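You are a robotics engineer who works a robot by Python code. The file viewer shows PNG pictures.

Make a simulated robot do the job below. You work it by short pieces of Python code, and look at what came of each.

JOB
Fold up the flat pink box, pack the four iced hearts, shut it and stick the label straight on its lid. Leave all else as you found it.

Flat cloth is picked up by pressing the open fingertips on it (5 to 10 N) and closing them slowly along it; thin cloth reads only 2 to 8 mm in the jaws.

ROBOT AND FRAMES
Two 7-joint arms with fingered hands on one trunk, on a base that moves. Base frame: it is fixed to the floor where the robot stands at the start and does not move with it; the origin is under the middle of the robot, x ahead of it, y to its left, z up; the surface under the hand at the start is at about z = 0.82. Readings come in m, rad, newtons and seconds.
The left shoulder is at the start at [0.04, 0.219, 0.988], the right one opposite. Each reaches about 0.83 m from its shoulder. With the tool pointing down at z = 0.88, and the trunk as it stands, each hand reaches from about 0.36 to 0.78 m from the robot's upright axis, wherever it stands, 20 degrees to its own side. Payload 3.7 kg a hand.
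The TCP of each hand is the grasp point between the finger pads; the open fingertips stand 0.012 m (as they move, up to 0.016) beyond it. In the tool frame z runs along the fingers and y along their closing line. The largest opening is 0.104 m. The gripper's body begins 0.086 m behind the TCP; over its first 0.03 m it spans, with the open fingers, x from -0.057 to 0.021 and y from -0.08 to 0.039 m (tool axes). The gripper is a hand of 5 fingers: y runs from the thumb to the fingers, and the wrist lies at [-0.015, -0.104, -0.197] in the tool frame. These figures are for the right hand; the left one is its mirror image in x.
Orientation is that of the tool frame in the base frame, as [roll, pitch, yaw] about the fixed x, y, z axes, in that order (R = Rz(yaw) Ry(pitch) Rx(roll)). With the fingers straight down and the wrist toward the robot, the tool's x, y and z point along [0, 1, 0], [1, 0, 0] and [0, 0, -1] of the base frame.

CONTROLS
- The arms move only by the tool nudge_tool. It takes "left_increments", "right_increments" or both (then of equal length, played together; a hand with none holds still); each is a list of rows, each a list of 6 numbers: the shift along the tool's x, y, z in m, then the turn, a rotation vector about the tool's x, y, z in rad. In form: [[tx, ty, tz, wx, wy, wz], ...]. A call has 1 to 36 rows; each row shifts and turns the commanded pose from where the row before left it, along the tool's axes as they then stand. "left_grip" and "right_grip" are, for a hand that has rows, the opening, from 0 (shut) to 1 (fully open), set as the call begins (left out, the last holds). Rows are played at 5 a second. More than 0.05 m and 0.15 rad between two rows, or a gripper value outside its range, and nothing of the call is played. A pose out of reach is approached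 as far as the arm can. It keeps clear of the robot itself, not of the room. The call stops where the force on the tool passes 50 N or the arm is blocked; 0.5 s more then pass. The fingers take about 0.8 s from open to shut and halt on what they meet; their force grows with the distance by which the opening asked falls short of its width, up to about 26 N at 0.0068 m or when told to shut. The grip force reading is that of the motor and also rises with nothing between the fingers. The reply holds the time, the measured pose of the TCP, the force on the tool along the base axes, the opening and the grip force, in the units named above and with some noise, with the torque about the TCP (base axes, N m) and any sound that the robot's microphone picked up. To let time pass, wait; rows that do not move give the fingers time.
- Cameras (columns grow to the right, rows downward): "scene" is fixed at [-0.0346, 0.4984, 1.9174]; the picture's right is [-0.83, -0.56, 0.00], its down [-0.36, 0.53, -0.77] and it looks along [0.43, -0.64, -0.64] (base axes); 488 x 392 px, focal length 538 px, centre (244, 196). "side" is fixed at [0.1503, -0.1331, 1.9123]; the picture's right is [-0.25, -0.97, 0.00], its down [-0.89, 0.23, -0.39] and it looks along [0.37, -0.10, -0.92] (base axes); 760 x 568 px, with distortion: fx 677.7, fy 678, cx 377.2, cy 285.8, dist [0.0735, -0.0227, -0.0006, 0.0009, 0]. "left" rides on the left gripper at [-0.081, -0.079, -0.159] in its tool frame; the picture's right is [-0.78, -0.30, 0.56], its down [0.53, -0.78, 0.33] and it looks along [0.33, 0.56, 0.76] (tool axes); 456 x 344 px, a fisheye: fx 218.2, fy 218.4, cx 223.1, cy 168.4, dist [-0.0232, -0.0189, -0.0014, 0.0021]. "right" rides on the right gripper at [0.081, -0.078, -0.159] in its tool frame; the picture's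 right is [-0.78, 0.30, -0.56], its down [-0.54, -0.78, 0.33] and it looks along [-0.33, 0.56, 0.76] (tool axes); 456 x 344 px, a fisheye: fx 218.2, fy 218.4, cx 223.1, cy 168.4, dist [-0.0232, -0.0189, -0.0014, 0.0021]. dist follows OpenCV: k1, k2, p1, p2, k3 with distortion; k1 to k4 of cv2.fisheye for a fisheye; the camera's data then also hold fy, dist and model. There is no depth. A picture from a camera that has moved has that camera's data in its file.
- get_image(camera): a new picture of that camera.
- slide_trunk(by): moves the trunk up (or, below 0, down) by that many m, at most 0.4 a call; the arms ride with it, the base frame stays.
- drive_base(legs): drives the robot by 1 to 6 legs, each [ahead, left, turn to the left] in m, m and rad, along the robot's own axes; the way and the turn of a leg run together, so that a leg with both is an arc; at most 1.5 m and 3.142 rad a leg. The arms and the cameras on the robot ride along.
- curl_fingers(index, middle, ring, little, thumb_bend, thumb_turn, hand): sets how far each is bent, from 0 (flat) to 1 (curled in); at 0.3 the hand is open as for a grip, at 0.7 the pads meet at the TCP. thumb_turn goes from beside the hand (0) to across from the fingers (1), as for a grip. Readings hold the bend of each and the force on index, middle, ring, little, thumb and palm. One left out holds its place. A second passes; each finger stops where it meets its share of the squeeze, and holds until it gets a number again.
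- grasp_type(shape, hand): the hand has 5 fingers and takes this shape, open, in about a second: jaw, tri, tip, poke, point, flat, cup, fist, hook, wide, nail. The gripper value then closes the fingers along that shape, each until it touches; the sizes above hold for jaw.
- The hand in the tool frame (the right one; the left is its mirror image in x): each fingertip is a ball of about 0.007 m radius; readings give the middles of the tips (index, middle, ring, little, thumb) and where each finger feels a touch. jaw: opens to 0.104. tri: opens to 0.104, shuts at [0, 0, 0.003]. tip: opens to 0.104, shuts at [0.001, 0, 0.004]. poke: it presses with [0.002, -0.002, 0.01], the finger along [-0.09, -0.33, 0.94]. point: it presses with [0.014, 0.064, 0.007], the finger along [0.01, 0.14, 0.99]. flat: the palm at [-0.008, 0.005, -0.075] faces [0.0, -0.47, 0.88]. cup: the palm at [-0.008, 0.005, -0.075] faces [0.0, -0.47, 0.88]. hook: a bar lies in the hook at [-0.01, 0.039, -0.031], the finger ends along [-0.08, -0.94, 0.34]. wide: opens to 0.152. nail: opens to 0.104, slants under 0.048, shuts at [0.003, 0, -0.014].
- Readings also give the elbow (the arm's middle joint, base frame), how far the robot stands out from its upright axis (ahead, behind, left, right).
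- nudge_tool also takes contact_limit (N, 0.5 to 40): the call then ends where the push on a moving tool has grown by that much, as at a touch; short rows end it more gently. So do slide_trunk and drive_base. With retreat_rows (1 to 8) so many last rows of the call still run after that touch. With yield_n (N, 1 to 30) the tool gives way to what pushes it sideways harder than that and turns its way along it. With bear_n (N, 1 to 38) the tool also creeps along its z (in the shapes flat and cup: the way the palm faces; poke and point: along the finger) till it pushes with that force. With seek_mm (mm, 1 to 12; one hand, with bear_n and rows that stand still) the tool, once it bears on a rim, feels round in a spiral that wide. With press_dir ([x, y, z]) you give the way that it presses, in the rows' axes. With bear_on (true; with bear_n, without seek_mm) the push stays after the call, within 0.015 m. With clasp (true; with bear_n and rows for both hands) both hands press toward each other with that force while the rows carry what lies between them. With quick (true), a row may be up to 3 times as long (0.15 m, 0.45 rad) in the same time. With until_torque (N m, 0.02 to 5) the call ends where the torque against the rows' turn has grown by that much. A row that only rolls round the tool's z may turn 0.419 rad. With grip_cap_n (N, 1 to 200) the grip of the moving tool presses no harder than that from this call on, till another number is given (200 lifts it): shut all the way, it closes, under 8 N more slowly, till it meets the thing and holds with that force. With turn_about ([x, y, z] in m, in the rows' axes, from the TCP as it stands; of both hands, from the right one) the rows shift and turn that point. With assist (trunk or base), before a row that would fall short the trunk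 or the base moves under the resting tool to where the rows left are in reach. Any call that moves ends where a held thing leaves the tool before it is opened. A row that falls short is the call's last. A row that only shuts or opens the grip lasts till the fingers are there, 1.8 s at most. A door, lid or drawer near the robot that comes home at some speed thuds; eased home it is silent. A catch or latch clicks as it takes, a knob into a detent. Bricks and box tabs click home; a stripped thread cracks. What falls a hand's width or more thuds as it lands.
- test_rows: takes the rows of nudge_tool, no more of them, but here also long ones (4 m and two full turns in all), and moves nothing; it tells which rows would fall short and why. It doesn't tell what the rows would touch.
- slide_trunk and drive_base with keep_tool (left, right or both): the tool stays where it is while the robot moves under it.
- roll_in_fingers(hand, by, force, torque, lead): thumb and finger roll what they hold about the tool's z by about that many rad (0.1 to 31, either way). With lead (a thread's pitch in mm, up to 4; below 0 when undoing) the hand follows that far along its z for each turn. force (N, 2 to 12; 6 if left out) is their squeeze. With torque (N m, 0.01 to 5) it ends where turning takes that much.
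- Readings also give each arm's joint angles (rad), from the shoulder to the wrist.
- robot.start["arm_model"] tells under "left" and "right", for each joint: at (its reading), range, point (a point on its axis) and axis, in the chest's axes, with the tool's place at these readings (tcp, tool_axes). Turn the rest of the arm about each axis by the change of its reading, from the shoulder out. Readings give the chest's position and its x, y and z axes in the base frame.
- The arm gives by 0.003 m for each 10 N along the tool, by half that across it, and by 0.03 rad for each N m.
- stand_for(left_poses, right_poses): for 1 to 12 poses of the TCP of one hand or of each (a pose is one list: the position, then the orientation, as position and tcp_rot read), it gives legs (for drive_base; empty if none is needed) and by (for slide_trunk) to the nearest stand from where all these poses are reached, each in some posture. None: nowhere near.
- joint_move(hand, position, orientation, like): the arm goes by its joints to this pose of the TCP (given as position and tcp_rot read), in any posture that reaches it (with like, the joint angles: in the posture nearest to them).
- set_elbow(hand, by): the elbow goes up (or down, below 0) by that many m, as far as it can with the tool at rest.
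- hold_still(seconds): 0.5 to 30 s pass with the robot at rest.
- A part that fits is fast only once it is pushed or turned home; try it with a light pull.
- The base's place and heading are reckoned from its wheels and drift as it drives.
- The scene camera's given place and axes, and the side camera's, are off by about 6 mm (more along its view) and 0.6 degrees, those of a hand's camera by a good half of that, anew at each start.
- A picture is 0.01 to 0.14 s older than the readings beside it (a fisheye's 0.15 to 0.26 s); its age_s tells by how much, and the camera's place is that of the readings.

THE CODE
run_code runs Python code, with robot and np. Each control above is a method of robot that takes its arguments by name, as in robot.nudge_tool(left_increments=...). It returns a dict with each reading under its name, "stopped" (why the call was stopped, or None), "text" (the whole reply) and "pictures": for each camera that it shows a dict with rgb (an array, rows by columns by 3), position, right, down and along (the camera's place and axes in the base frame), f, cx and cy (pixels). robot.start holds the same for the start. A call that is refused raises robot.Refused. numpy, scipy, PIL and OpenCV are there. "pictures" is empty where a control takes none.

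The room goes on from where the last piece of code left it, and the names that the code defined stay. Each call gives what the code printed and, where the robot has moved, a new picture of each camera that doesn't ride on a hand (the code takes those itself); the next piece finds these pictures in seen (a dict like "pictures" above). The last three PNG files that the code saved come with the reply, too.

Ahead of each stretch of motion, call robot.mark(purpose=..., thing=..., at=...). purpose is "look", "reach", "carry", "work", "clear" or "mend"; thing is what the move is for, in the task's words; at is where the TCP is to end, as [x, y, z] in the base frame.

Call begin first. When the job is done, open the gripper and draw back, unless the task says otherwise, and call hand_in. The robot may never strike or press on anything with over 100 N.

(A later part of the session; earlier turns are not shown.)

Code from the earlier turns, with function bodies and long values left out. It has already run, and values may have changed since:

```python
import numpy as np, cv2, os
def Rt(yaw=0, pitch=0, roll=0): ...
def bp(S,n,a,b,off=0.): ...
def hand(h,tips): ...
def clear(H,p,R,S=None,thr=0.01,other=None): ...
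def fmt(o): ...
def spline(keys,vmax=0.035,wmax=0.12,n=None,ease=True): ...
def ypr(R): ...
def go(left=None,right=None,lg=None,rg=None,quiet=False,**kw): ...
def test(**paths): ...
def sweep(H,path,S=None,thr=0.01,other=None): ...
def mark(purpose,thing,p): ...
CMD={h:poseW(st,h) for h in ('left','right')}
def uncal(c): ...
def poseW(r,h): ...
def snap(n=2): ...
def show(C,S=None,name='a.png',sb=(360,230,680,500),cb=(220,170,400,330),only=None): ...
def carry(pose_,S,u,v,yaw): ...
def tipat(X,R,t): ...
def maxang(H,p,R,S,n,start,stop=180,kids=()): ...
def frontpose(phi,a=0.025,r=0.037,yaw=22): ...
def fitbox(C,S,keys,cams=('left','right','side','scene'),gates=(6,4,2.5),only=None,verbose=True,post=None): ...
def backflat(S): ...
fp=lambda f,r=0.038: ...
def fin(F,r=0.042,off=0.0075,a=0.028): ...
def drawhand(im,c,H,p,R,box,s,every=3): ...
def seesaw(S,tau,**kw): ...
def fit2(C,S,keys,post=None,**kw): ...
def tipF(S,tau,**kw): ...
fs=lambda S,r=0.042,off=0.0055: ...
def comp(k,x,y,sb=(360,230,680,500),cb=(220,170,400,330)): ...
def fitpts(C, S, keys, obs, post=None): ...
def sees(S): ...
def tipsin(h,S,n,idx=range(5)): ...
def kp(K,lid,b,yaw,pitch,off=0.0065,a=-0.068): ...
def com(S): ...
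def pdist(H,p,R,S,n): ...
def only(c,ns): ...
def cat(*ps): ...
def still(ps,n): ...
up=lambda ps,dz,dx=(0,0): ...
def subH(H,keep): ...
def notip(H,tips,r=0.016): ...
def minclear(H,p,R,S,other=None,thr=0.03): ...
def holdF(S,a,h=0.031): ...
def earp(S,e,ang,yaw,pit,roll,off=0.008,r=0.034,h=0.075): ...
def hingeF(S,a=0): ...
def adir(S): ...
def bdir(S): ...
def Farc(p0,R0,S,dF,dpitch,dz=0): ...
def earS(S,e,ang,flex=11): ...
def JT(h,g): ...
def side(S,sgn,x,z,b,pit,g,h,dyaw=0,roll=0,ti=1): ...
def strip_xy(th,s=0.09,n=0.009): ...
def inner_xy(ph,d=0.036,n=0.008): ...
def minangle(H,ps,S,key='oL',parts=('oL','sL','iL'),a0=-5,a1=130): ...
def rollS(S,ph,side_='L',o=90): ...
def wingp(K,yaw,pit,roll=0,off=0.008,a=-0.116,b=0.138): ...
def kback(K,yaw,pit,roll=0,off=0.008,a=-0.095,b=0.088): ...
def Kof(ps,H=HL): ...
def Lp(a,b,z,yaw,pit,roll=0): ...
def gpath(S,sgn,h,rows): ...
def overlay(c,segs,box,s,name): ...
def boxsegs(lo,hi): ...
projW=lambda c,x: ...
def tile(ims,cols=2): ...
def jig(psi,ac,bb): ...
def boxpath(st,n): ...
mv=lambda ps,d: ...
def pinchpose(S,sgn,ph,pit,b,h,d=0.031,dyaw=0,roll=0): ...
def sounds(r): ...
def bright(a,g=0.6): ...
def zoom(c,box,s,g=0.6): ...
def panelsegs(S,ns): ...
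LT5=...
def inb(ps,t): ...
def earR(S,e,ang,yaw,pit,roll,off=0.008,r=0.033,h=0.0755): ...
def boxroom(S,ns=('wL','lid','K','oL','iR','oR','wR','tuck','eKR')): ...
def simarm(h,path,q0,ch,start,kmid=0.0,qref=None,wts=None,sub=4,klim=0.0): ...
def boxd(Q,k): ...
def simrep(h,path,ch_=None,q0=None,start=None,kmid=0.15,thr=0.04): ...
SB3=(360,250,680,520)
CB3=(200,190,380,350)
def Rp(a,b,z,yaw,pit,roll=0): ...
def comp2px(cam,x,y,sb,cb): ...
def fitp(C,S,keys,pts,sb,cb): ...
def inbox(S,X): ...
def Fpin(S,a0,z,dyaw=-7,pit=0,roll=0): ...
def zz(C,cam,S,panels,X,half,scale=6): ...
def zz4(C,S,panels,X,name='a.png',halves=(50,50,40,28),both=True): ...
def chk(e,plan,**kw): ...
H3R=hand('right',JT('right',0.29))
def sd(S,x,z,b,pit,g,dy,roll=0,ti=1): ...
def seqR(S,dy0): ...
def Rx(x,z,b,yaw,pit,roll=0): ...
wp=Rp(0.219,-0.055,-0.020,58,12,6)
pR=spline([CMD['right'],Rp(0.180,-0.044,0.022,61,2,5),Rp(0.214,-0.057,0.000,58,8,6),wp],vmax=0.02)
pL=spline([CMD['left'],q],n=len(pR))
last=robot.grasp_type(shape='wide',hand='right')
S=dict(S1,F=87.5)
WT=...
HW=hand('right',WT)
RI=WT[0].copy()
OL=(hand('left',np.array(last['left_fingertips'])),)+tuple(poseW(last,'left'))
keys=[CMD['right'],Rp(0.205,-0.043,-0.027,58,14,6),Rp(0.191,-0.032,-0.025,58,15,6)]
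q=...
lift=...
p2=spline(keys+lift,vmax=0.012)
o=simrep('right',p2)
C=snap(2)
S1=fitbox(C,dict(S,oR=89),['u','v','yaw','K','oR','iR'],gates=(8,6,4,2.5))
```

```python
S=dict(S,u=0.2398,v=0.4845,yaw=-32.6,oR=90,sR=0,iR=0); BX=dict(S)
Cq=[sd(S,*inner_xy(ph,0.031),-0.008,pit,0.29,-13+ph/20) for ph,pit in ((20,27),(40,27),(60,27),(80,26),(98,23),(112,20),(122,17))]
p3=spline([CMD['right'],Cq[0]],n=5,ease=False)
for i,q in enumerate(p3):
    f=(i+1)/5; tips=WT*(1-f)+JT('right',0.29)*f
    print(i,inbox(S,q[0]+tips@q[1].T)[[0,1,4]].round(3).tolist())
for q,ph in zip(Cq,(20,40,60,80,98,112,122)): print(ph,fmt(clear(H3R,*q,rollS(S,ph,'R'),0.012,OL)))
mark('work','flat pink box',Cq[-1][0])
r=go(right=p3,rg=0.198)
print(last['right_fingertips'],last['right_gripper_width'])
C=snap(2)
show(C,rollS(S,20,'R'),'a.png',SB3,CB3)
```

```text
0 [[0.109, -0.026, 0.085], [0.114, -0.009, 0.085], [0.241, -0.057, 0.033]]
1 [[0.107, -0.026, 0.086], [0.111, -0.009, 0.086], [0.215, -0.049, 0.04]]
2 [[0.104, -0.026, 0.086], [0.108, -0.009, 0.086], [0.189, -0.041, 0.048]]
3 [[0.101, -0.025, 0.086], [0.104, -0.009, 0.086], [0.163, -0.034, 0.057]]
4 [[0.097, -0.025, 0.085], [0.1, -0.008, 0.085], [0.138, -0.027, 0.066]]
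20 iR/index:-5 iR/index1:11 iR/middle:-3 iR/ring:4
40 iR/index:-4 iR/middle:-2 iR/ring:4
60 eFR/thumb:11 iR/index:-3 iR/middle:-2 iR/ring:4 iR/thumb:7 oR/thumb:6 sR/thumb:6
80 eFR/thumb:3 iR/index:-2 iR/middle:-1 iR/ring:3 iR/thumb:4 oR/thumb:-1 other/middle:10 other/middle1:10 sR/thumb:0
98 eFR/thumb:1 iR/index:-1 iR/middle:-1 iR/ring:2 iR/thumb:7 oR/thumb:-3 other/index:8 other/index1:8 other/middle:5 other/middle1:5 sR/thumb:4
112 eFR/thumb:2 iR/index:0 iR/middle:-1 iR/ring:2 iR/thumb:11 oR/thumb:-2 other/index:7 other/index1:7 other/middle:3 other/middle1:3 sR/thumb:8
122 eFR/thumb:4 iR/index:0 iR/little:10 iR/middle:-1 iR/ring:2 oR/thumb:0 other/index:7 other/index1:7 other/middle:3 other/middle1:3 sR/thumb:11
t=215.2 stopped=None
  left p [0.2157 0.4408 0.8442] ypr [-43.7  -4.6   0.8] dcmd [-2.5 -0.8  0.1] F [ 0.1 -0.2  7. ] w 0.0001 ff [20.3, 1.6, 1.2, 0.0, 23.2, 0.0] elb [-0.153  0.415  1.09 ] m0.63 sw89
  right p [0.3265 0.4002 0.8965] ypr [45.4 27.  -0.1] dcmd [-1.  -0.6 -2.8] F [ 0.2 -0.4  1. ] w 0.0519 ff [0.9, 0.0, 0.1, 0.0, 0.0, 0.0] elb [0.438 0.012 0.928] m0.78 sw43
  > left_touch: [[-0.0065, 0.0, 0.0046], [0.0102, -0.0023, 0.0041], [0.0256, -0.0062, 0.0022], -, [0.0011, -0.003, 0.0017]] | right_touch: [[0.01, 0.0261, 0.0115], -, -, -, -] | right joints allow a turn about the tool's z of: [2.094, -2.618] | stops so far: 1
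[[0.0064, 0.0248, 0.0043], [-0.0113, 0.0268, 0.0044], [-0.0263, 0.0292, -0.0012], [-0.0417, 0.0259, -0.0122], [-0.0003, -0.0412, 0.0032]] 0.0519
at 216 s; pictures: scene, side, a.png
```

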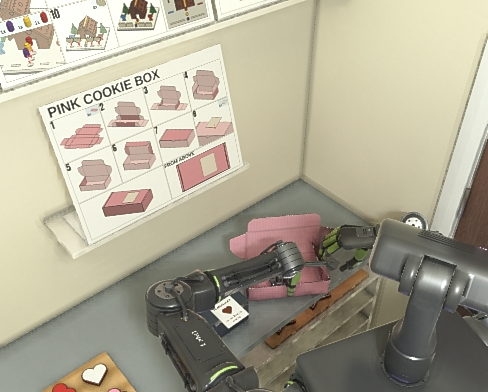

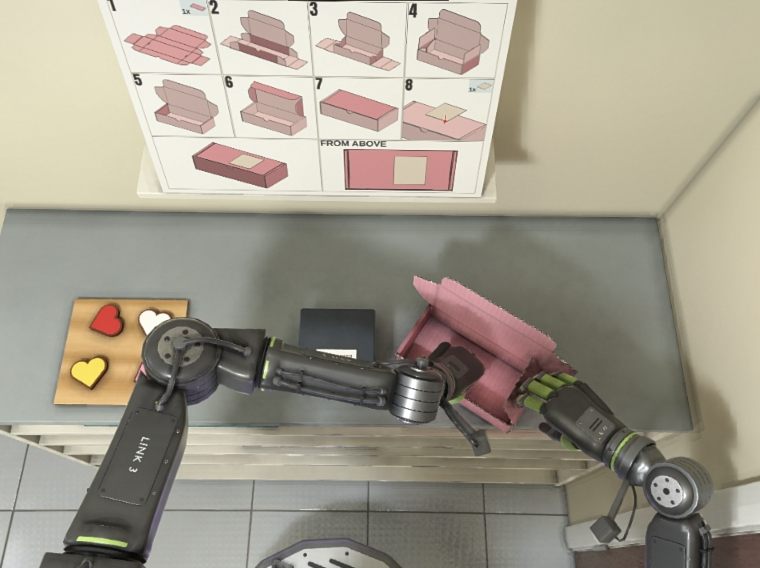

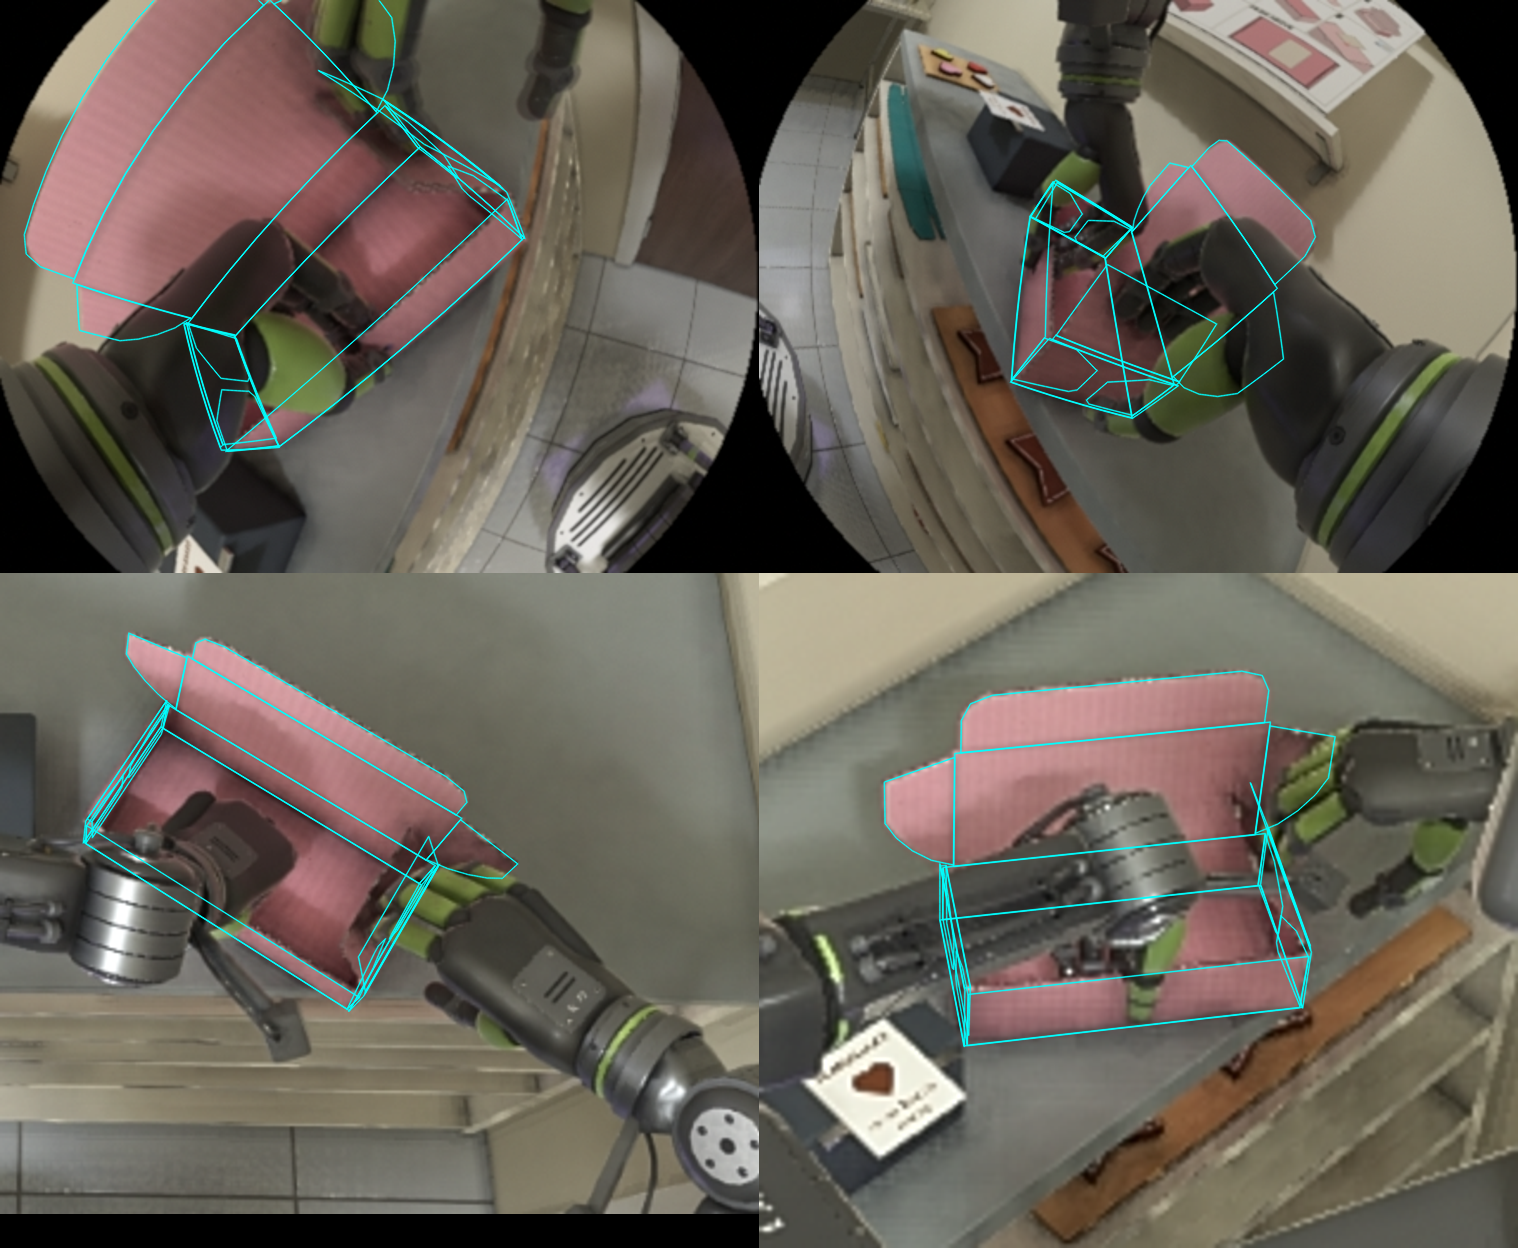

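```python
for q,ph in zip(Cq[3:],(80,98,112,122)): print(ph,fmt(only(clear(OL[0],OL[1],OL[2],None,0.02,(H3R,)+tuple(q)),('other',))))
print(type(H3R)); 
try:
    for k in H3R: print(k if not isinstance(H3R,dict) else (k,H3R[k]))
except Exception as e: print(e)
```

```text
80 other/index1:12 other/palm:10
98 other/index1:5 other/palm:5
112 other/index:20 other/index1:3 other/middle1:18 other/palm:5
122 other/index:16 other/index1:3 other/middle1:17 other/palm:7
<class 'tuple'>
[[ 0.01    0.026  -0.066 ]
 [ 0.0097  0.0281 -0.0611]
 [ 0.0095  0.0302 -0.0561]
 [ 0.0092  0.0324 -0.0512]
 [ 0.0089  0.0345 -0.0463]
 [ 0.0086  0.0366 -0.0414]
 [ 0.0084  0.0387 -0.0364]
 [ 0.0081  0.0409 -0.0315]
 [ 0.0078  0.043  -0.0266]
 [ 0.0078  0.043  -0.0266]
 [ 0.0075  0.04   -0.0222]
 [ 0.0073  0.0369 -0.0179]
 [ 0.007   0.0339 -0.0136]
 [ 0.0068  0.0309 -0.0093]
 [ 0.0065  0.0278 -0.0049]
 [ 0.0063  0.0248 -0.0006]
 [ 0.006   0.0218  0.0037]
 [-0.01    0.032  -0.066 ]
 [-0.0101  0.0343 -0.0613]
 [-0.0101  0.0365 -0.0566]
 [-0.0102  0.0388 -0.0519]
 [-0.0102  0.041  -0.0472]
 [-0.0103  0.0433 -0.0425]
 [-0.0104  0.0456 -0.0378]
 [-0.0104  0.0478 -0.0331]
 [-0.0105  0.0501 -0.0283]
 [-0.0106  0.0524 -0.0236]
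 [-0.0106  0.0524 -0.0236]
 [-0.0106  0.0486 -0.0202]
 [-0.0107  0.0448 -0.0167]
 [-0.0107  0.041  -0.0133]
 [-0.0108  0.0372 -0.0098]
 [-0.0108  0.0334 -0.0064]
 [-0.0109  0.0296 -0.0029]
 [-0.0109  0.0259  0.0005]
 [-0.011   0.0221  0.004 ]
 [-0.029   0.028  -0.068 ]
 [-0.0289  0.0304 -0.0636]
 [-0.0288  0.0328 -0.0592]
 [-0.0287  0.0352 -0.0549]
 [-0.0286  0.0376 -0.0505]
 [-0.0285  0.04   -0.0461]
 [-0.0284  0.0424 -0.0417]
 [-0.0283  0.0448 -0.0373]
 [-0.0282  0.0472 -0.0329]
 [-0.0281  0.0496 -0.0286]
 [-0.0281  0.0496 -0.0286]
 [-0.0279  0.0458 -0.0245]
 [-0.0278  0.042  -0.0204]
 [-0.0277  0.0383 -0.0163]
 [-0.0276  0.0345 -0.0122]
 [-0.0275  0.0307 -0.0082]
 [-0.0274  0.0269 -0.0041]
 [-0.0273  0.0231  0.    ]
 [-0.046   0.021  -0.074 ]
 [-0.0457  0.0236 -0.0698]
 [-0.0455  0.0263 -0.0655]
 [-0.0452  0.0289 -0.0613]
 [-0.0449  0.0316 -0.057 ]
 [-0.0447  0.0342 -0.0528]
 [-0.0444  0.0368 -0.0486]
 [-0.0441  0.0395 -0.0443]
 [-0.0438  0.0421 -0.0401]
 [-0.0438  0.0421 -0.0401]
 [-0.0436  0.039  -0.0358]
 [-0.0433  0.036  -0.0314]
 [-0.0431  0.0329 -0.0271]
 [-0.0428  0.0298 -0.0227]
 [-0.0425  0.0267 -0.0184]
 [-0.0423  0.0236 -0.014 ]
 [ 0.002  -0.027  -0.085 ]
 [ 0.0019 -0.0285 -0.0801]
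 [ 0.0018 -0.0299 -0.0752]
 [ 0.0017 -0.0314 -0.0703]
 [ 0.0016 -0.0329 -0.0654]
 [ 0.0015 -0.0343 -0.0605]
 [ 0.0013 -0.0358 -0.0556]
 [ 0.0012 -0.0373 -0.0507]
 [ 0.0011 -0.0387 -0.0458]
 [ 0.001  -0.0402 -0.0409]
 [ 0.001  -0.0402 -0.0409]
 [ 0.0009 -0.0383 -0.0361]
 [ 0.0008 -0.0363 -0.0312]
 [ 0.0007 -0.0344 -0.0264]
 [ 0.0006 -0.0325 -0.0215]
 [ 0.0004 -0.0305 -0.0167]
 [ 0.0003 -0.0286 -0.0118]
 [ 0.0002 -0.0267 -0.007 ]
 [ 0.0001 -0.0247 -0.0021]
 [ 0.     -0.0228  0.0027]
 [ 0.006   0.02   -0.076 ]
 [ 0.0046  0.0108 -0.082 ]
 [ 0.0032  0.0017 -0.088 ]
 [ 0.0018 -0.0075 -0.094 ]
 [ 0.0004 -0.0167 -0.1   ]
 [-0.001  -0.0258 -0.106 ]
 [-0.0024 -0.035  -0.112 ]
 [-0.016   0.02   -0.076 ]
 [-0.0159  0.0108 -0.082 ]
 [-0.0159  0.0017 -0.088 ]
 [-0.0158 -0.0075 -0.094 ]
 [-0.0157 -0.0167 -0.1   ]
 [-0.0157 -0.0258 -0.106 ]
 [-0.0156 -0.035  -0.112 ]
 [-0.04    0.02   -0.076 ]
 [-0.0383  0.0108 -0.082 ]
 [-0.0367  0.0017 -0.088 ]
 [-0.035  -0.0075 -0.094 ]
 [-0.0333 -0.0167 -0.1   ]
 [-0.0317 -0.0258 -0.106 ]
 [-0.03   -0.035  -0.112 ]
 [-0.015  -0.055  -0.13  ]
 [-0.015  -0.07   -0.151 ]
 [-0.015  -0.085  -0.172 ]
 [-0.015  -0.104  -0.197 ]
 [ 0.02   -0.075  -0.155 ]
 [ 0.0308 -0.0767 -0.1572]
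 [ 0.0417 -0.0783 -0.1593]
 [ 0.0525 -0.08   -0.1615]
 [ 0.0633 -0.0817 -0.1637]
 [ 0.0742 -0.0833 -0.1658]
 [ 0.085  -0.085  -0.168 ]
 [ 0.085  -0.085  -0.168 ]]
[0.01   0.0099 0.0097 0.0096 0.0095 0.0094 0.0092 0.0091 0.009  0.009  0.0087 0.0084 0.0081 0.0079 0.0076 0.0073 0.007  0.01   0.0099 0.0098 0.0097 0.0096
 0.0094 0.0093 0.0092 0.0091 0.009  0.009  0.0087 0.0085 0.0083 0.008  0.0077 0.0075 0.0072 0.007  0.01   0.0099 0.0098 0.0097 0.0096 0.0094 0.0093 0.0092
 0.0091 0.009  0.009  0.0087 0.0084 0.0081 0.0079 0.0076 0.0073 0.007  0.01   0.0099 0.0097 0.0096 0.0095 0.0094 0.0092 0.0091 0.009  0.009  0.0087 0.0083
 0.008  0.0077 0.0073 0.007  0.018  0.0173 0.0167 0.016  0.0153 0.0147 0.014  0.0133 0.0127 0.012  0.01   0.0097 0.0093 0.009  0.0087 0.0083 0.008  0.0077
 0.0073 0.007  0.016  0.017  0.018  0.019  0.02   0.021  0.022  0.016  0.017  0.018  0.019  0.02   0.021  0.022  0.016  0.017  0.018  0.019  0.02   0.021
 0.022  0.036  0.037  0.038  0.058  0.008  0.008  0.008  0.008  0.008  0.008  0.008  0.022 ]
['index1' 'index1' 'index1' 'index1' 'index1' 'index1' 'index1' 'index1' 'index1' 'index' 'index' 'index' 'index' 'index' 'index' 'index' 'index' 'middle1'
 'middle1' 'middle1' 'middle1' 'middle1' 'middle1' 'middle1' 'middle1' 'middle1' 'middle1' 'middle' 'middle' 'middle' 'middle' 'middle' 'middle' 'middle'
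 'middle' 'middle' 'ring1' 'ring1' 'ring1' 'ring1' 'ring1' 'ring1' 'ring1' 'ring1' 'ring1' 'ring1' 'ring' 'ring' 'ring' 'ring' 'ring' 'ring' 'ring' 'ring'
 'little1' 'little1' 'little1' 'little1' 'little1' 'little1' 'little1' 'little1' 'little1' 'little' 'little' 'little' 'little' 'little' 'little' 'little'
 'thumb1' 'thumb1' 'thumb1' 'thumb1' 'thumb1' 'thumb1' 'thumb1' 'thumb1' 'thumb1' 'thumb1' 'thumb' 'thumb' 'thumb' 'thumb' 'thumb' 'thumb' 'thumb' 'thumb'
 'thumb' 'thumb' 'palm' 'palm' 'palm' 'palm' 'palm' 'palm' 'palm' 'palm' 'palm' 'palm' 'palm' 'palm' 'palm' 'palm' 'palm' 'palm' 'palm' 'palm' 'palm' 'palm'
 'palm' 'flange' 'flange' 'flange' 'wrist' 'cam' 'cam' 'cam' 'cam' 'cam' 'cam' 'cam' 'cam']
at 216 s; pictures: none, as the robot has not moved
```

```python
PH2=((42,27),(62,28),(82,28),(99,28),(112,26),(123,23))
Cq=[sd(S,*inner_xy(ph,0.0295),-0.005,pit,0.29,-11+ph/30) for ph,pit in PH2]
for q,(ph,_) in zip(Cq,PH2): print(ph,fmt(clear(H3R,*q,rollS(S,ph,'R'),0.012,OL)), inbox(S,q[0]+JT('right',.29)@q[1].T)[[0,1,4]].round(3).tolist())
p4=spline([CMD['right']]+Cq,n=9)
mark('work','flat pink box',Cq[-1][0])
r=go(right=p4)
print(last['right_fingertips'],last['right_gripper_width'])
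C=snap(2)
show(C,rollS(S,123,'R'),'a.png',SB3,CB3)
zz4(C,rollS(S,123,'R'),['iR','oR','F'],bp(S,'base',0.09,-0.01,0.035),name='b.png',halves=(60,60,45,30))
```

```text
42 iR/index:-4 iR/middle:-2 iR/ring:4 [[0.087, -0.022, 0.08], [0.089, -0.005, 0.08], [0.127, -0.023, 0.061]]
62 eFR/thumb:11 iR/index:-3 iR/middle:-2 iR/ring:3 iR/thumb:7 oR/thumb:5 sR/thumb:5 [[0.078, -0.022, 0.074], [0.081, -0.005, 0.074], [0.119, -0.022, 0.054]]
82 eFR/thumb:4 iR/index:-2 iR/middle:-1 iR/ring:3 iR/thumb:6 oR/thumb:-1 sR/thumb:2 [[0.072, -0.022, 0.065], [0.074, -0.005, 0.065], [0.113, -0.022, 0.045]]
99 eFR/thumb:1 iR/index:-1 iR/middle:-1 iR/ring:2 iR/thumb:11 oR/thumb:-3 other/middle:10 other/middle1:10 sR/thumb:7 [[0.07, -0.022, 0.056], [0.072, -0.005, 0.056], [0.11, -0.021, 0.036]]
112 eFR/thumb:2 iR/index:-0 iR/little:11 iR/middle:-1 iR/ring:2 oR/thumb:-2 other/index:12 other/index1:12 other/middle:8 other/middle1:8 sR/thumb:11 [[0.07, -0.022, 0.049], [0.072, -0.005, 0.049], [0.111, -0.021, 0.03]]
123 eFR/thumb:4 iR/index:0 iR/little:9 iR/middle:-1 iR/ring:1 oR/thumb:-0 other/index:12 other/index1:12 other/middle:8 other/middle1:8 [[0.071, -0.022, 0.043], [0.073, -0.005, 0.043], [0.113, -0.021, 0.026]]
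t=217.9 stopped=None
  left p [0.2157 0.4408 0.8442] ypr [-43.7  -4.6   0.9] dcmd [-2.5 -0.8  0.1] F [-1.5  0.3  7.4] w 0.0001 ff [20.4, 1.6, 1.1, 0.1, 23.2, 0.1] elb [-0.153  0.415  1.09 ] m0.63 sw89
  right p [0.309  0.4197 0.859 ] ypr [50.5 23.   0.2] dcmd [0.5 1.2 0.6] F [ 4.7 -1.7  3.5] w 0.0296 ff [0.1, 1.2, 0.5, 0.0, 5.9, 0.0] elb [0.43  0.04  0.921] m0.79 sw42
  > left_touch: [[-0.0057, 0.0001, 0.0042], [0.0105, -0.004, 0.0046], [0.0255, -0.006, 0.0003], -, [0.0008, -0.0026, 0.0021]] | right_touch: [-, [-0.0143, 0.0179, 0.0115], [-0.0282, 0.0145, 0.0046], -, [0.0003, -0.0179, 0.0049]] | right joints allow a turn about the tool's z of: [2.269, -2.443] | stops so far: 1
[[0.0052, 0.0192, 0.0045], [-0.0113, 0.0196, 0.0041], [-0.0267, 0.0181, -0.0006], [-0.0429, 0.0194, -0.0119], [-0.0007, -0.0243, 0.0034]] 0.0296
at 218 s; pictures: scene, side, a.png, b.png
```

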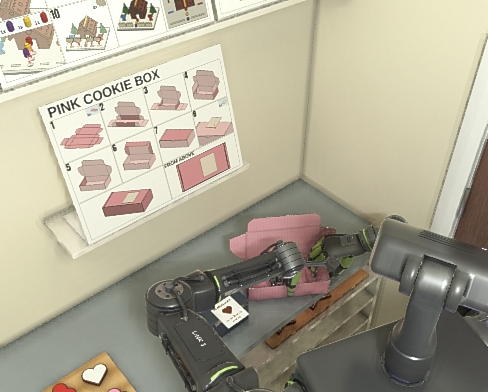

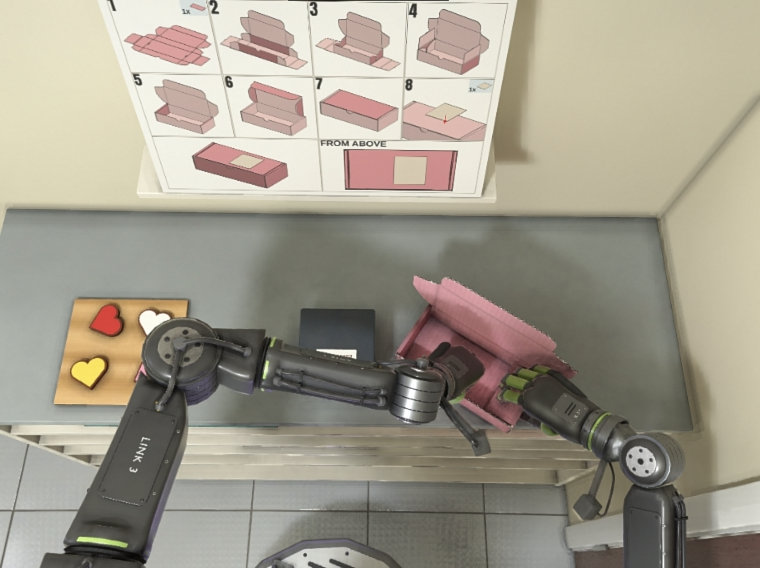

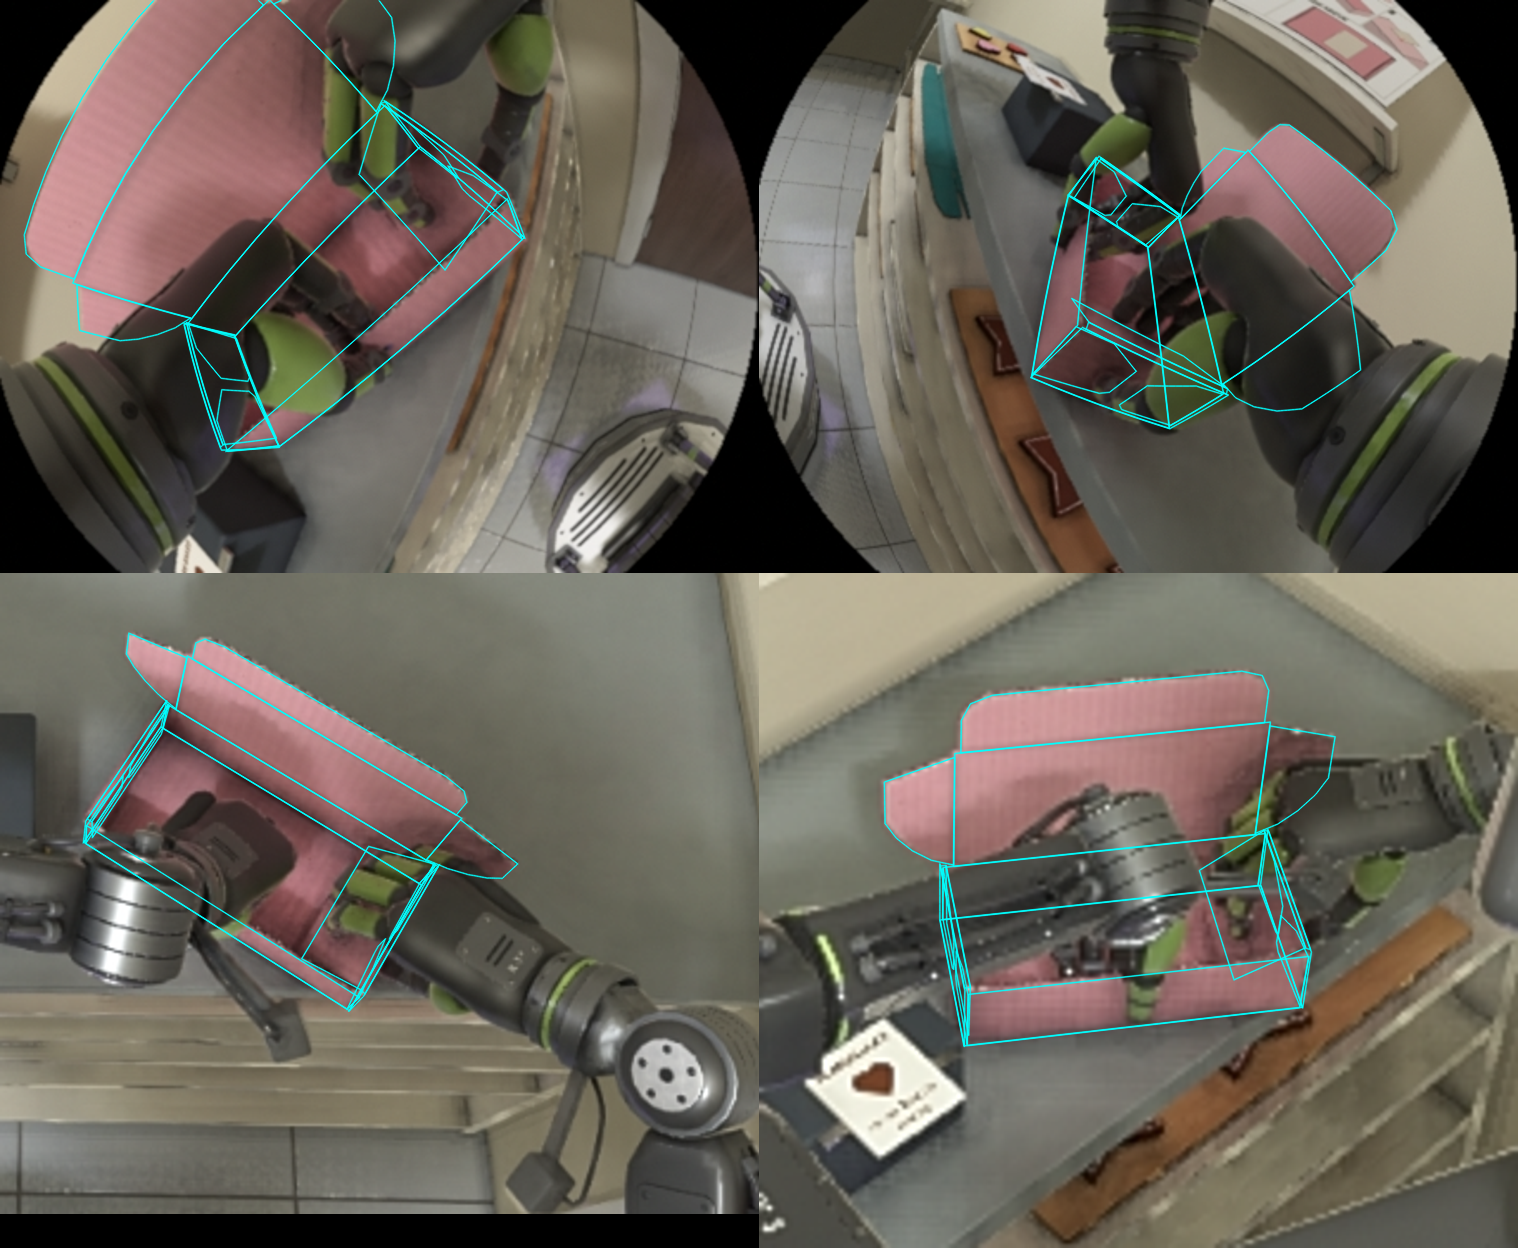

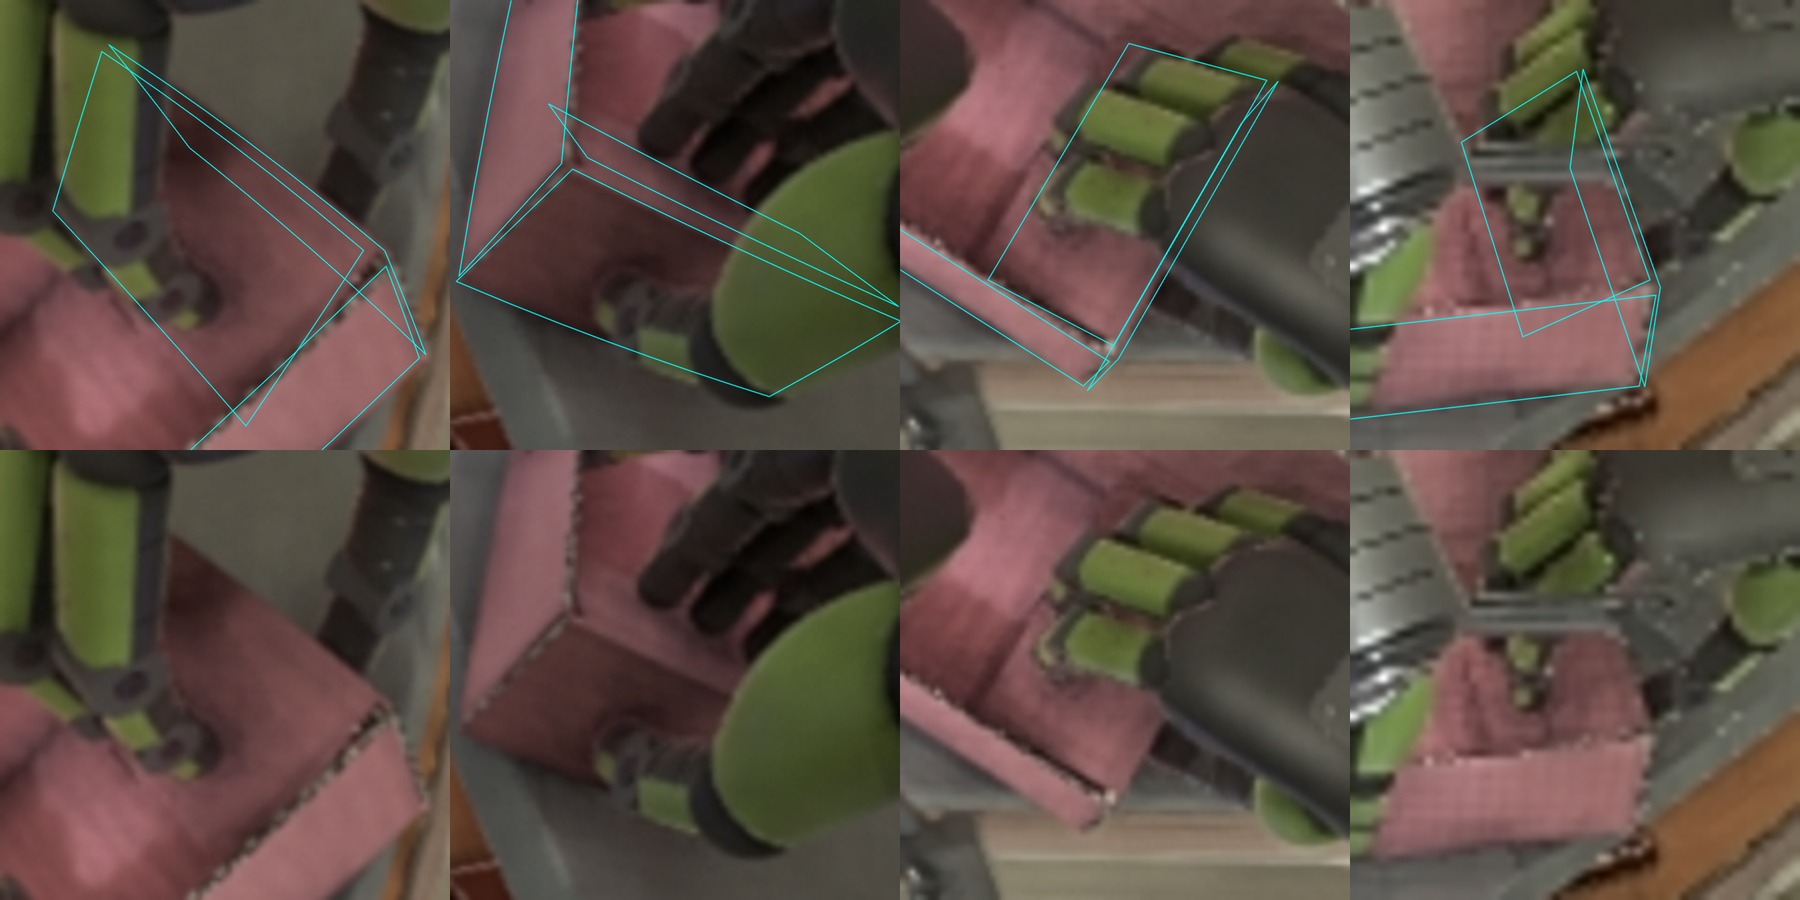

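```python
p,R=poseW(last,'right')
print('tips',inbox(S,p+np.array(last['right_fingertips'])@R.T).round(4))
print('thumb touch',inbox(S,p+R@np.array([0.0003,-0.0179,0.0049])).round(4))
RT5=LT5*[-1,1,1]
def thumbpose(S,tt,x,z,b,pit,dy,roll): return tipat(bp(S,'base',0.1055-x,b,z),Rt(S['yaw']+90+dy,pit,roll),tt)
H5R=hand('right',RT5)
for roll,z in((15,0.0405),(20,0.037),(24,0.034)):
    q=thumbpose(S,RT5[4],-0.0075,z,-0.012,5,-7,roll); T=inbox(S,q[0]+RT5@q[1].T); T[:,0]=0.1055-T[:,0]
    print(roll,T.round(4).tolist(),fmt({k:v for k,v in clear(H5R,*q,rollS(S,180,'R'),0.02,OL).items() if k[0] not in('oR','sR','iR','eFR','eKR')}))
q=sd(S,0.0038,0.0645,0.035,5,0,-7,15,3); q=tipat(bp(S,'base',0.1055-0.0038,0.035,0.0645),q[1],RT5[3]); T=inbox(S,q[0]+RT5@q[1].T); T[:,0]=0.1055-T[:,0]; print(T.round(4).tolist())
```

```text
tips [[ 0.0733 -0.0201  0.0417]
 [ 0.0751 -0.0037  0.0423]
 [ 0.0801  0.0112  0.0461]
 [ 0.0852  0.0268  0.0571]
 [ 0.1142 -0.0191  0.0258]]
thumb touch [ 0.1076 -0.0193  0.0269]
15 [[0.0111, -0.0156, 0.0394], [0.0112, 0.0003, 0.0439], [0.0115, 0.0163, 0.0515], [0.004, 0.0277, 0.066], [-0.0075, -0.012, 0.0405]] lid/little:15 lid/little1:15 other/index:19 other/index1:19 other/middle:15 other/middle1:15 wR/little:15 wR/little1:20
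20 [[0.0111, -0.0155, 0.0354], [0.0113, -0.0, 0.0413], [0.0117, 0.0152, 0.0502], [0.0043, 0.0254, 0.0657], [-0.0075, -0.012, 0.037]] lid/little:17 lid/little1:20 other/index:19 other/index1:19 other/middle:14 other/middle1:14 wR/little:17
24 [[0.0111, -0.0153, 0.032], [0.0113, -0.0003, 0.039], [0.0118, 0.0142, 0.0489], [0.0046, 0.0233, 0.0651], [-0.0075, -0.012, 0.034]] F/index:19 F/index1:18 lid/little:20 other/index:19 other/index1:19 other/middle:13 other/middle1:13 wR/little:19
[[0.0109, -0.0083, 0.038], [0.011, 0.0076, 0.0425], [0.0113, 0.0236, 0.05], [0.0038, 0.035, 0.0645], [-0.0077, -0.0047, 0.039]]
at 218 s; pictures: none, as the robot has not moved
```

```python
T1=JT('right',0.154)
q1=thumbpose(S,T1[4],-0.0100,0.031,-0.014,13,-7,9)
T=inbox(S,q1[0]+T1@q1[1].T); T[:,0]=0.1055-T[:,0]; print(T.round(4).tolist())
p5=spline([CMD['right'],q1],n=4)
mark('work','flat pink box',q1[0])
r=go(right=p5,rg=0.105)
p,R=poseW(last,'right'); T=inbox(S,p+np.array(last['right_fingertips'])@R.T); T[:,0]=0.1055-T[:,0]; print(T.round(4).tolist())
C=snap(2)
zz4(C,rollS(S,150,'R'),['iR','oR','F'],bp(S,'base',0.09,-0.01,0.035),name='b.png',halves=(60,60,45,30))
```

```text
[[0.0208, -0.0171, 0.0359], [0.0189, -0.0004, 0.0385], [0.0171, 0.0148, 0.0451], [0.0138, 0.0273, 0.0603], [-0.01, -0.014, 0.031]]
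t=219.3 stopped=None
  left p [0.2154 0.4408 0.8443] ypr [-43.7  -4.6   1. ] dcmd [-2.7 -0.9  0.2] F [-0.8  0.4  7.1] w 0.0001 ff [19.1, 1.5, 1.4, 0.1, 22.1, 0.0] elb [-0.153  0.415  1.09 ] m0.63 sw89
  right p [0.3154 0.4202 0.8583] ypr [50.3 13.2  9.2] dcmd [-2.1  1.1  0.4] F [-0.9  0.1  1.4] w 0.025 ff [1.4, 0.7, 0.0, 0.0, 0.9, 0.1] elb [0.436 0.043 0.934] m0.79 sw45
  > left_touch: [[-0.0067, 0.0004, 0.0052], [0.0098, -0.0025, 0.004], [0.0261, -0.0054, 0.0001], -, [0.0015, -0.0034, 0.0015]] | right_touch: [[0.006, 0.0135, 0.0058], [-0.0094, 0.0127, 0.0081], -, -, [-0.0001, -0.0102, 0.0032]] | right joints allow a turn about the tool's z of: [2.618, -2.618] | stops so far: 1
[[0.0263, -0.0173, 0.0382], [0.0246, -0.0002, 0.04], [0.0214, 0.0141, 0.0466], [0.0145, 0.0277, 0.0601], [-0.0103, -0.0142, 0.0322]]
at 219 s; pictures: scene, side, b.png
```

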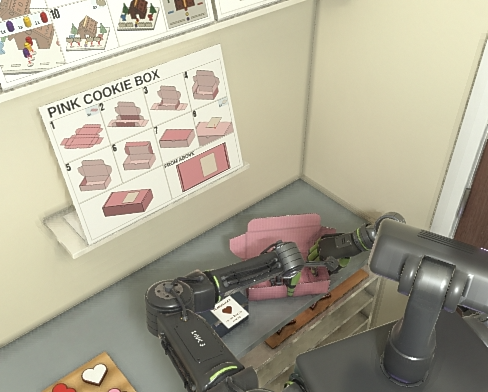

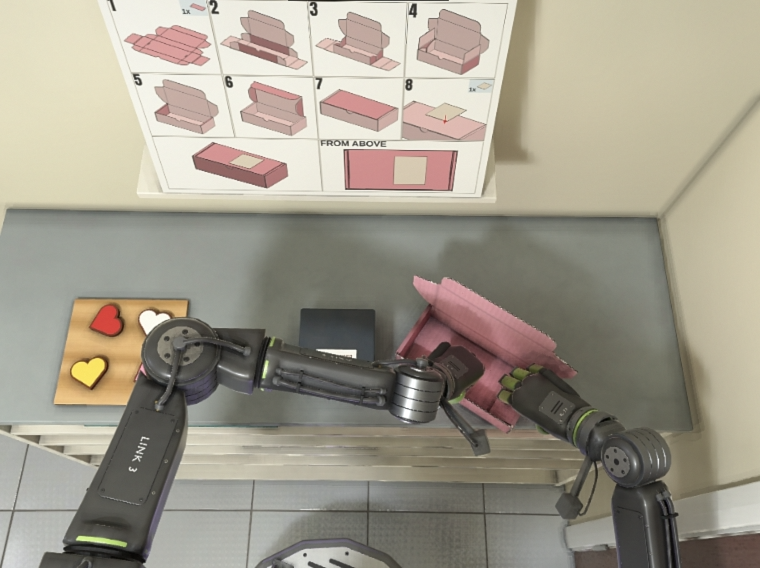

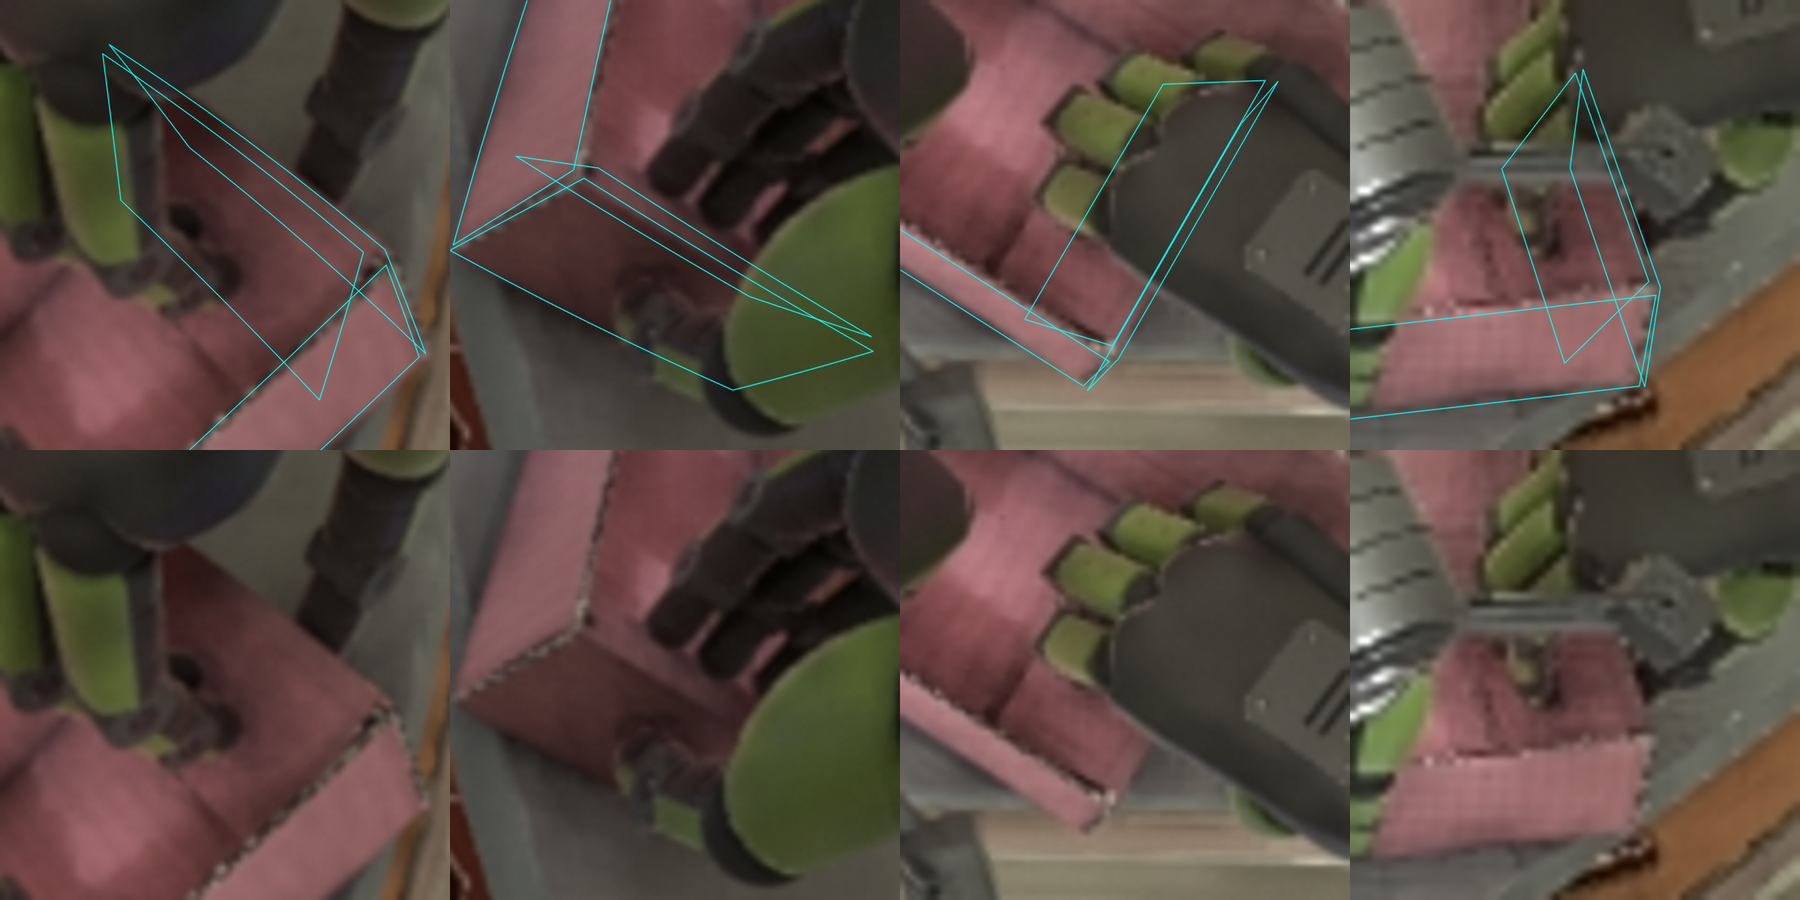

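```python
q2=thumbpose(S,RT5[4],-0.0087,0.0375,-0.008,5,-7,19)
T=inbox(S,q2[0]+RT5@q2[1].T); T[:,0]=0.1055-T[:,0]; print(T.round(4).tolist())
p6=spline([CMD['right'],q2],n=6)+still(q2,4)
mark('work','flat pink box',q2[0])
r=go(right=p6,rg=0,grip_cap_n=8)
print(sounds(r))
def tipsbox(h,S):
    p,R=poseW(last,h); T=inbox(S,p+np.array(last[h+'_fingertips'])@R.T); T[:,0]=0.1055-abs(T[:,0]); return T.round(4).tolist()
print(tipsbox('right',S),last['right_fingertips'])
C=snap(2)
zz4(C,rollS(S,180,'R'),['iR','oR','F'],bp(S,'base',0.09,-0.01,0.035),name='b.png',halves=(60,60,45,30))
```

```text
[[0.0099, -0.0115, 0.036], [0.0101, 0.0041, 0.0416], [0.0104, 0.0194, 0.0503], [0.003, 0.0298, 0.0656], [-0.0087, -0.008, 0.0375]]
t=221.4 stopped=None
  left p [0.2171 0.4419 0.8453] ypr [-43.7  -4.6   1. ] dcmd [-1.   0.3  1.2] F [1.6 1.4 7.8] w 0.0001 ff [20.3, 2.1, 1.4, 0.0, 21.8, 0.0] elb [-0.153  0.415  1.09 ] m0.63 sw89
  right p [0.3218 0.4218 0.8586] ypr [50.5  5.2 19. ] dcmd [-3.   0.7 -1.7] F [-2.7 -1.  -0.2] w 0.0132 ff [2.8, 2.3, 0.0, 0.0, 3.7, 0.0] elb [0.441 0.042 0.942] m0.67 sw48
  > left_touch: [[-0.008, 0.0011, 0.0052], [0.0102, -0.002, 0.0037], [0.0257, -0.0059, 0.0012], -, [0.0016, -0.0024, 0.0017]] | right_touch: [[0.0063, 0.0065, 0.0036], [-0.0115, 0.0063, 0.0045], -, -, [0.0001, -0.0061, 0.0019]] | right joints allow a turn about the tool's z of: [2.094, -2.793] | stops so far: 1
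[]
[[0.0138, -0.0126, 0.0338], [0.0127, 0.0042, 0.0393], [0.0176, 0.0179, 0.0488], [0.0058, 0.0282, 0.0637], [-0.009, -0.0091, 0.0353]] [[0.0064, 0.0103, 0.0032], [-0.0113, 0.0112, 0.0035], [-0.0267, 0.0181, -0.0006], [-0.0426, 0.0087, -0.0118], [0.0, -0.0119, 0.0018]]
at 221 s; pictures: scene, side, b.png
```

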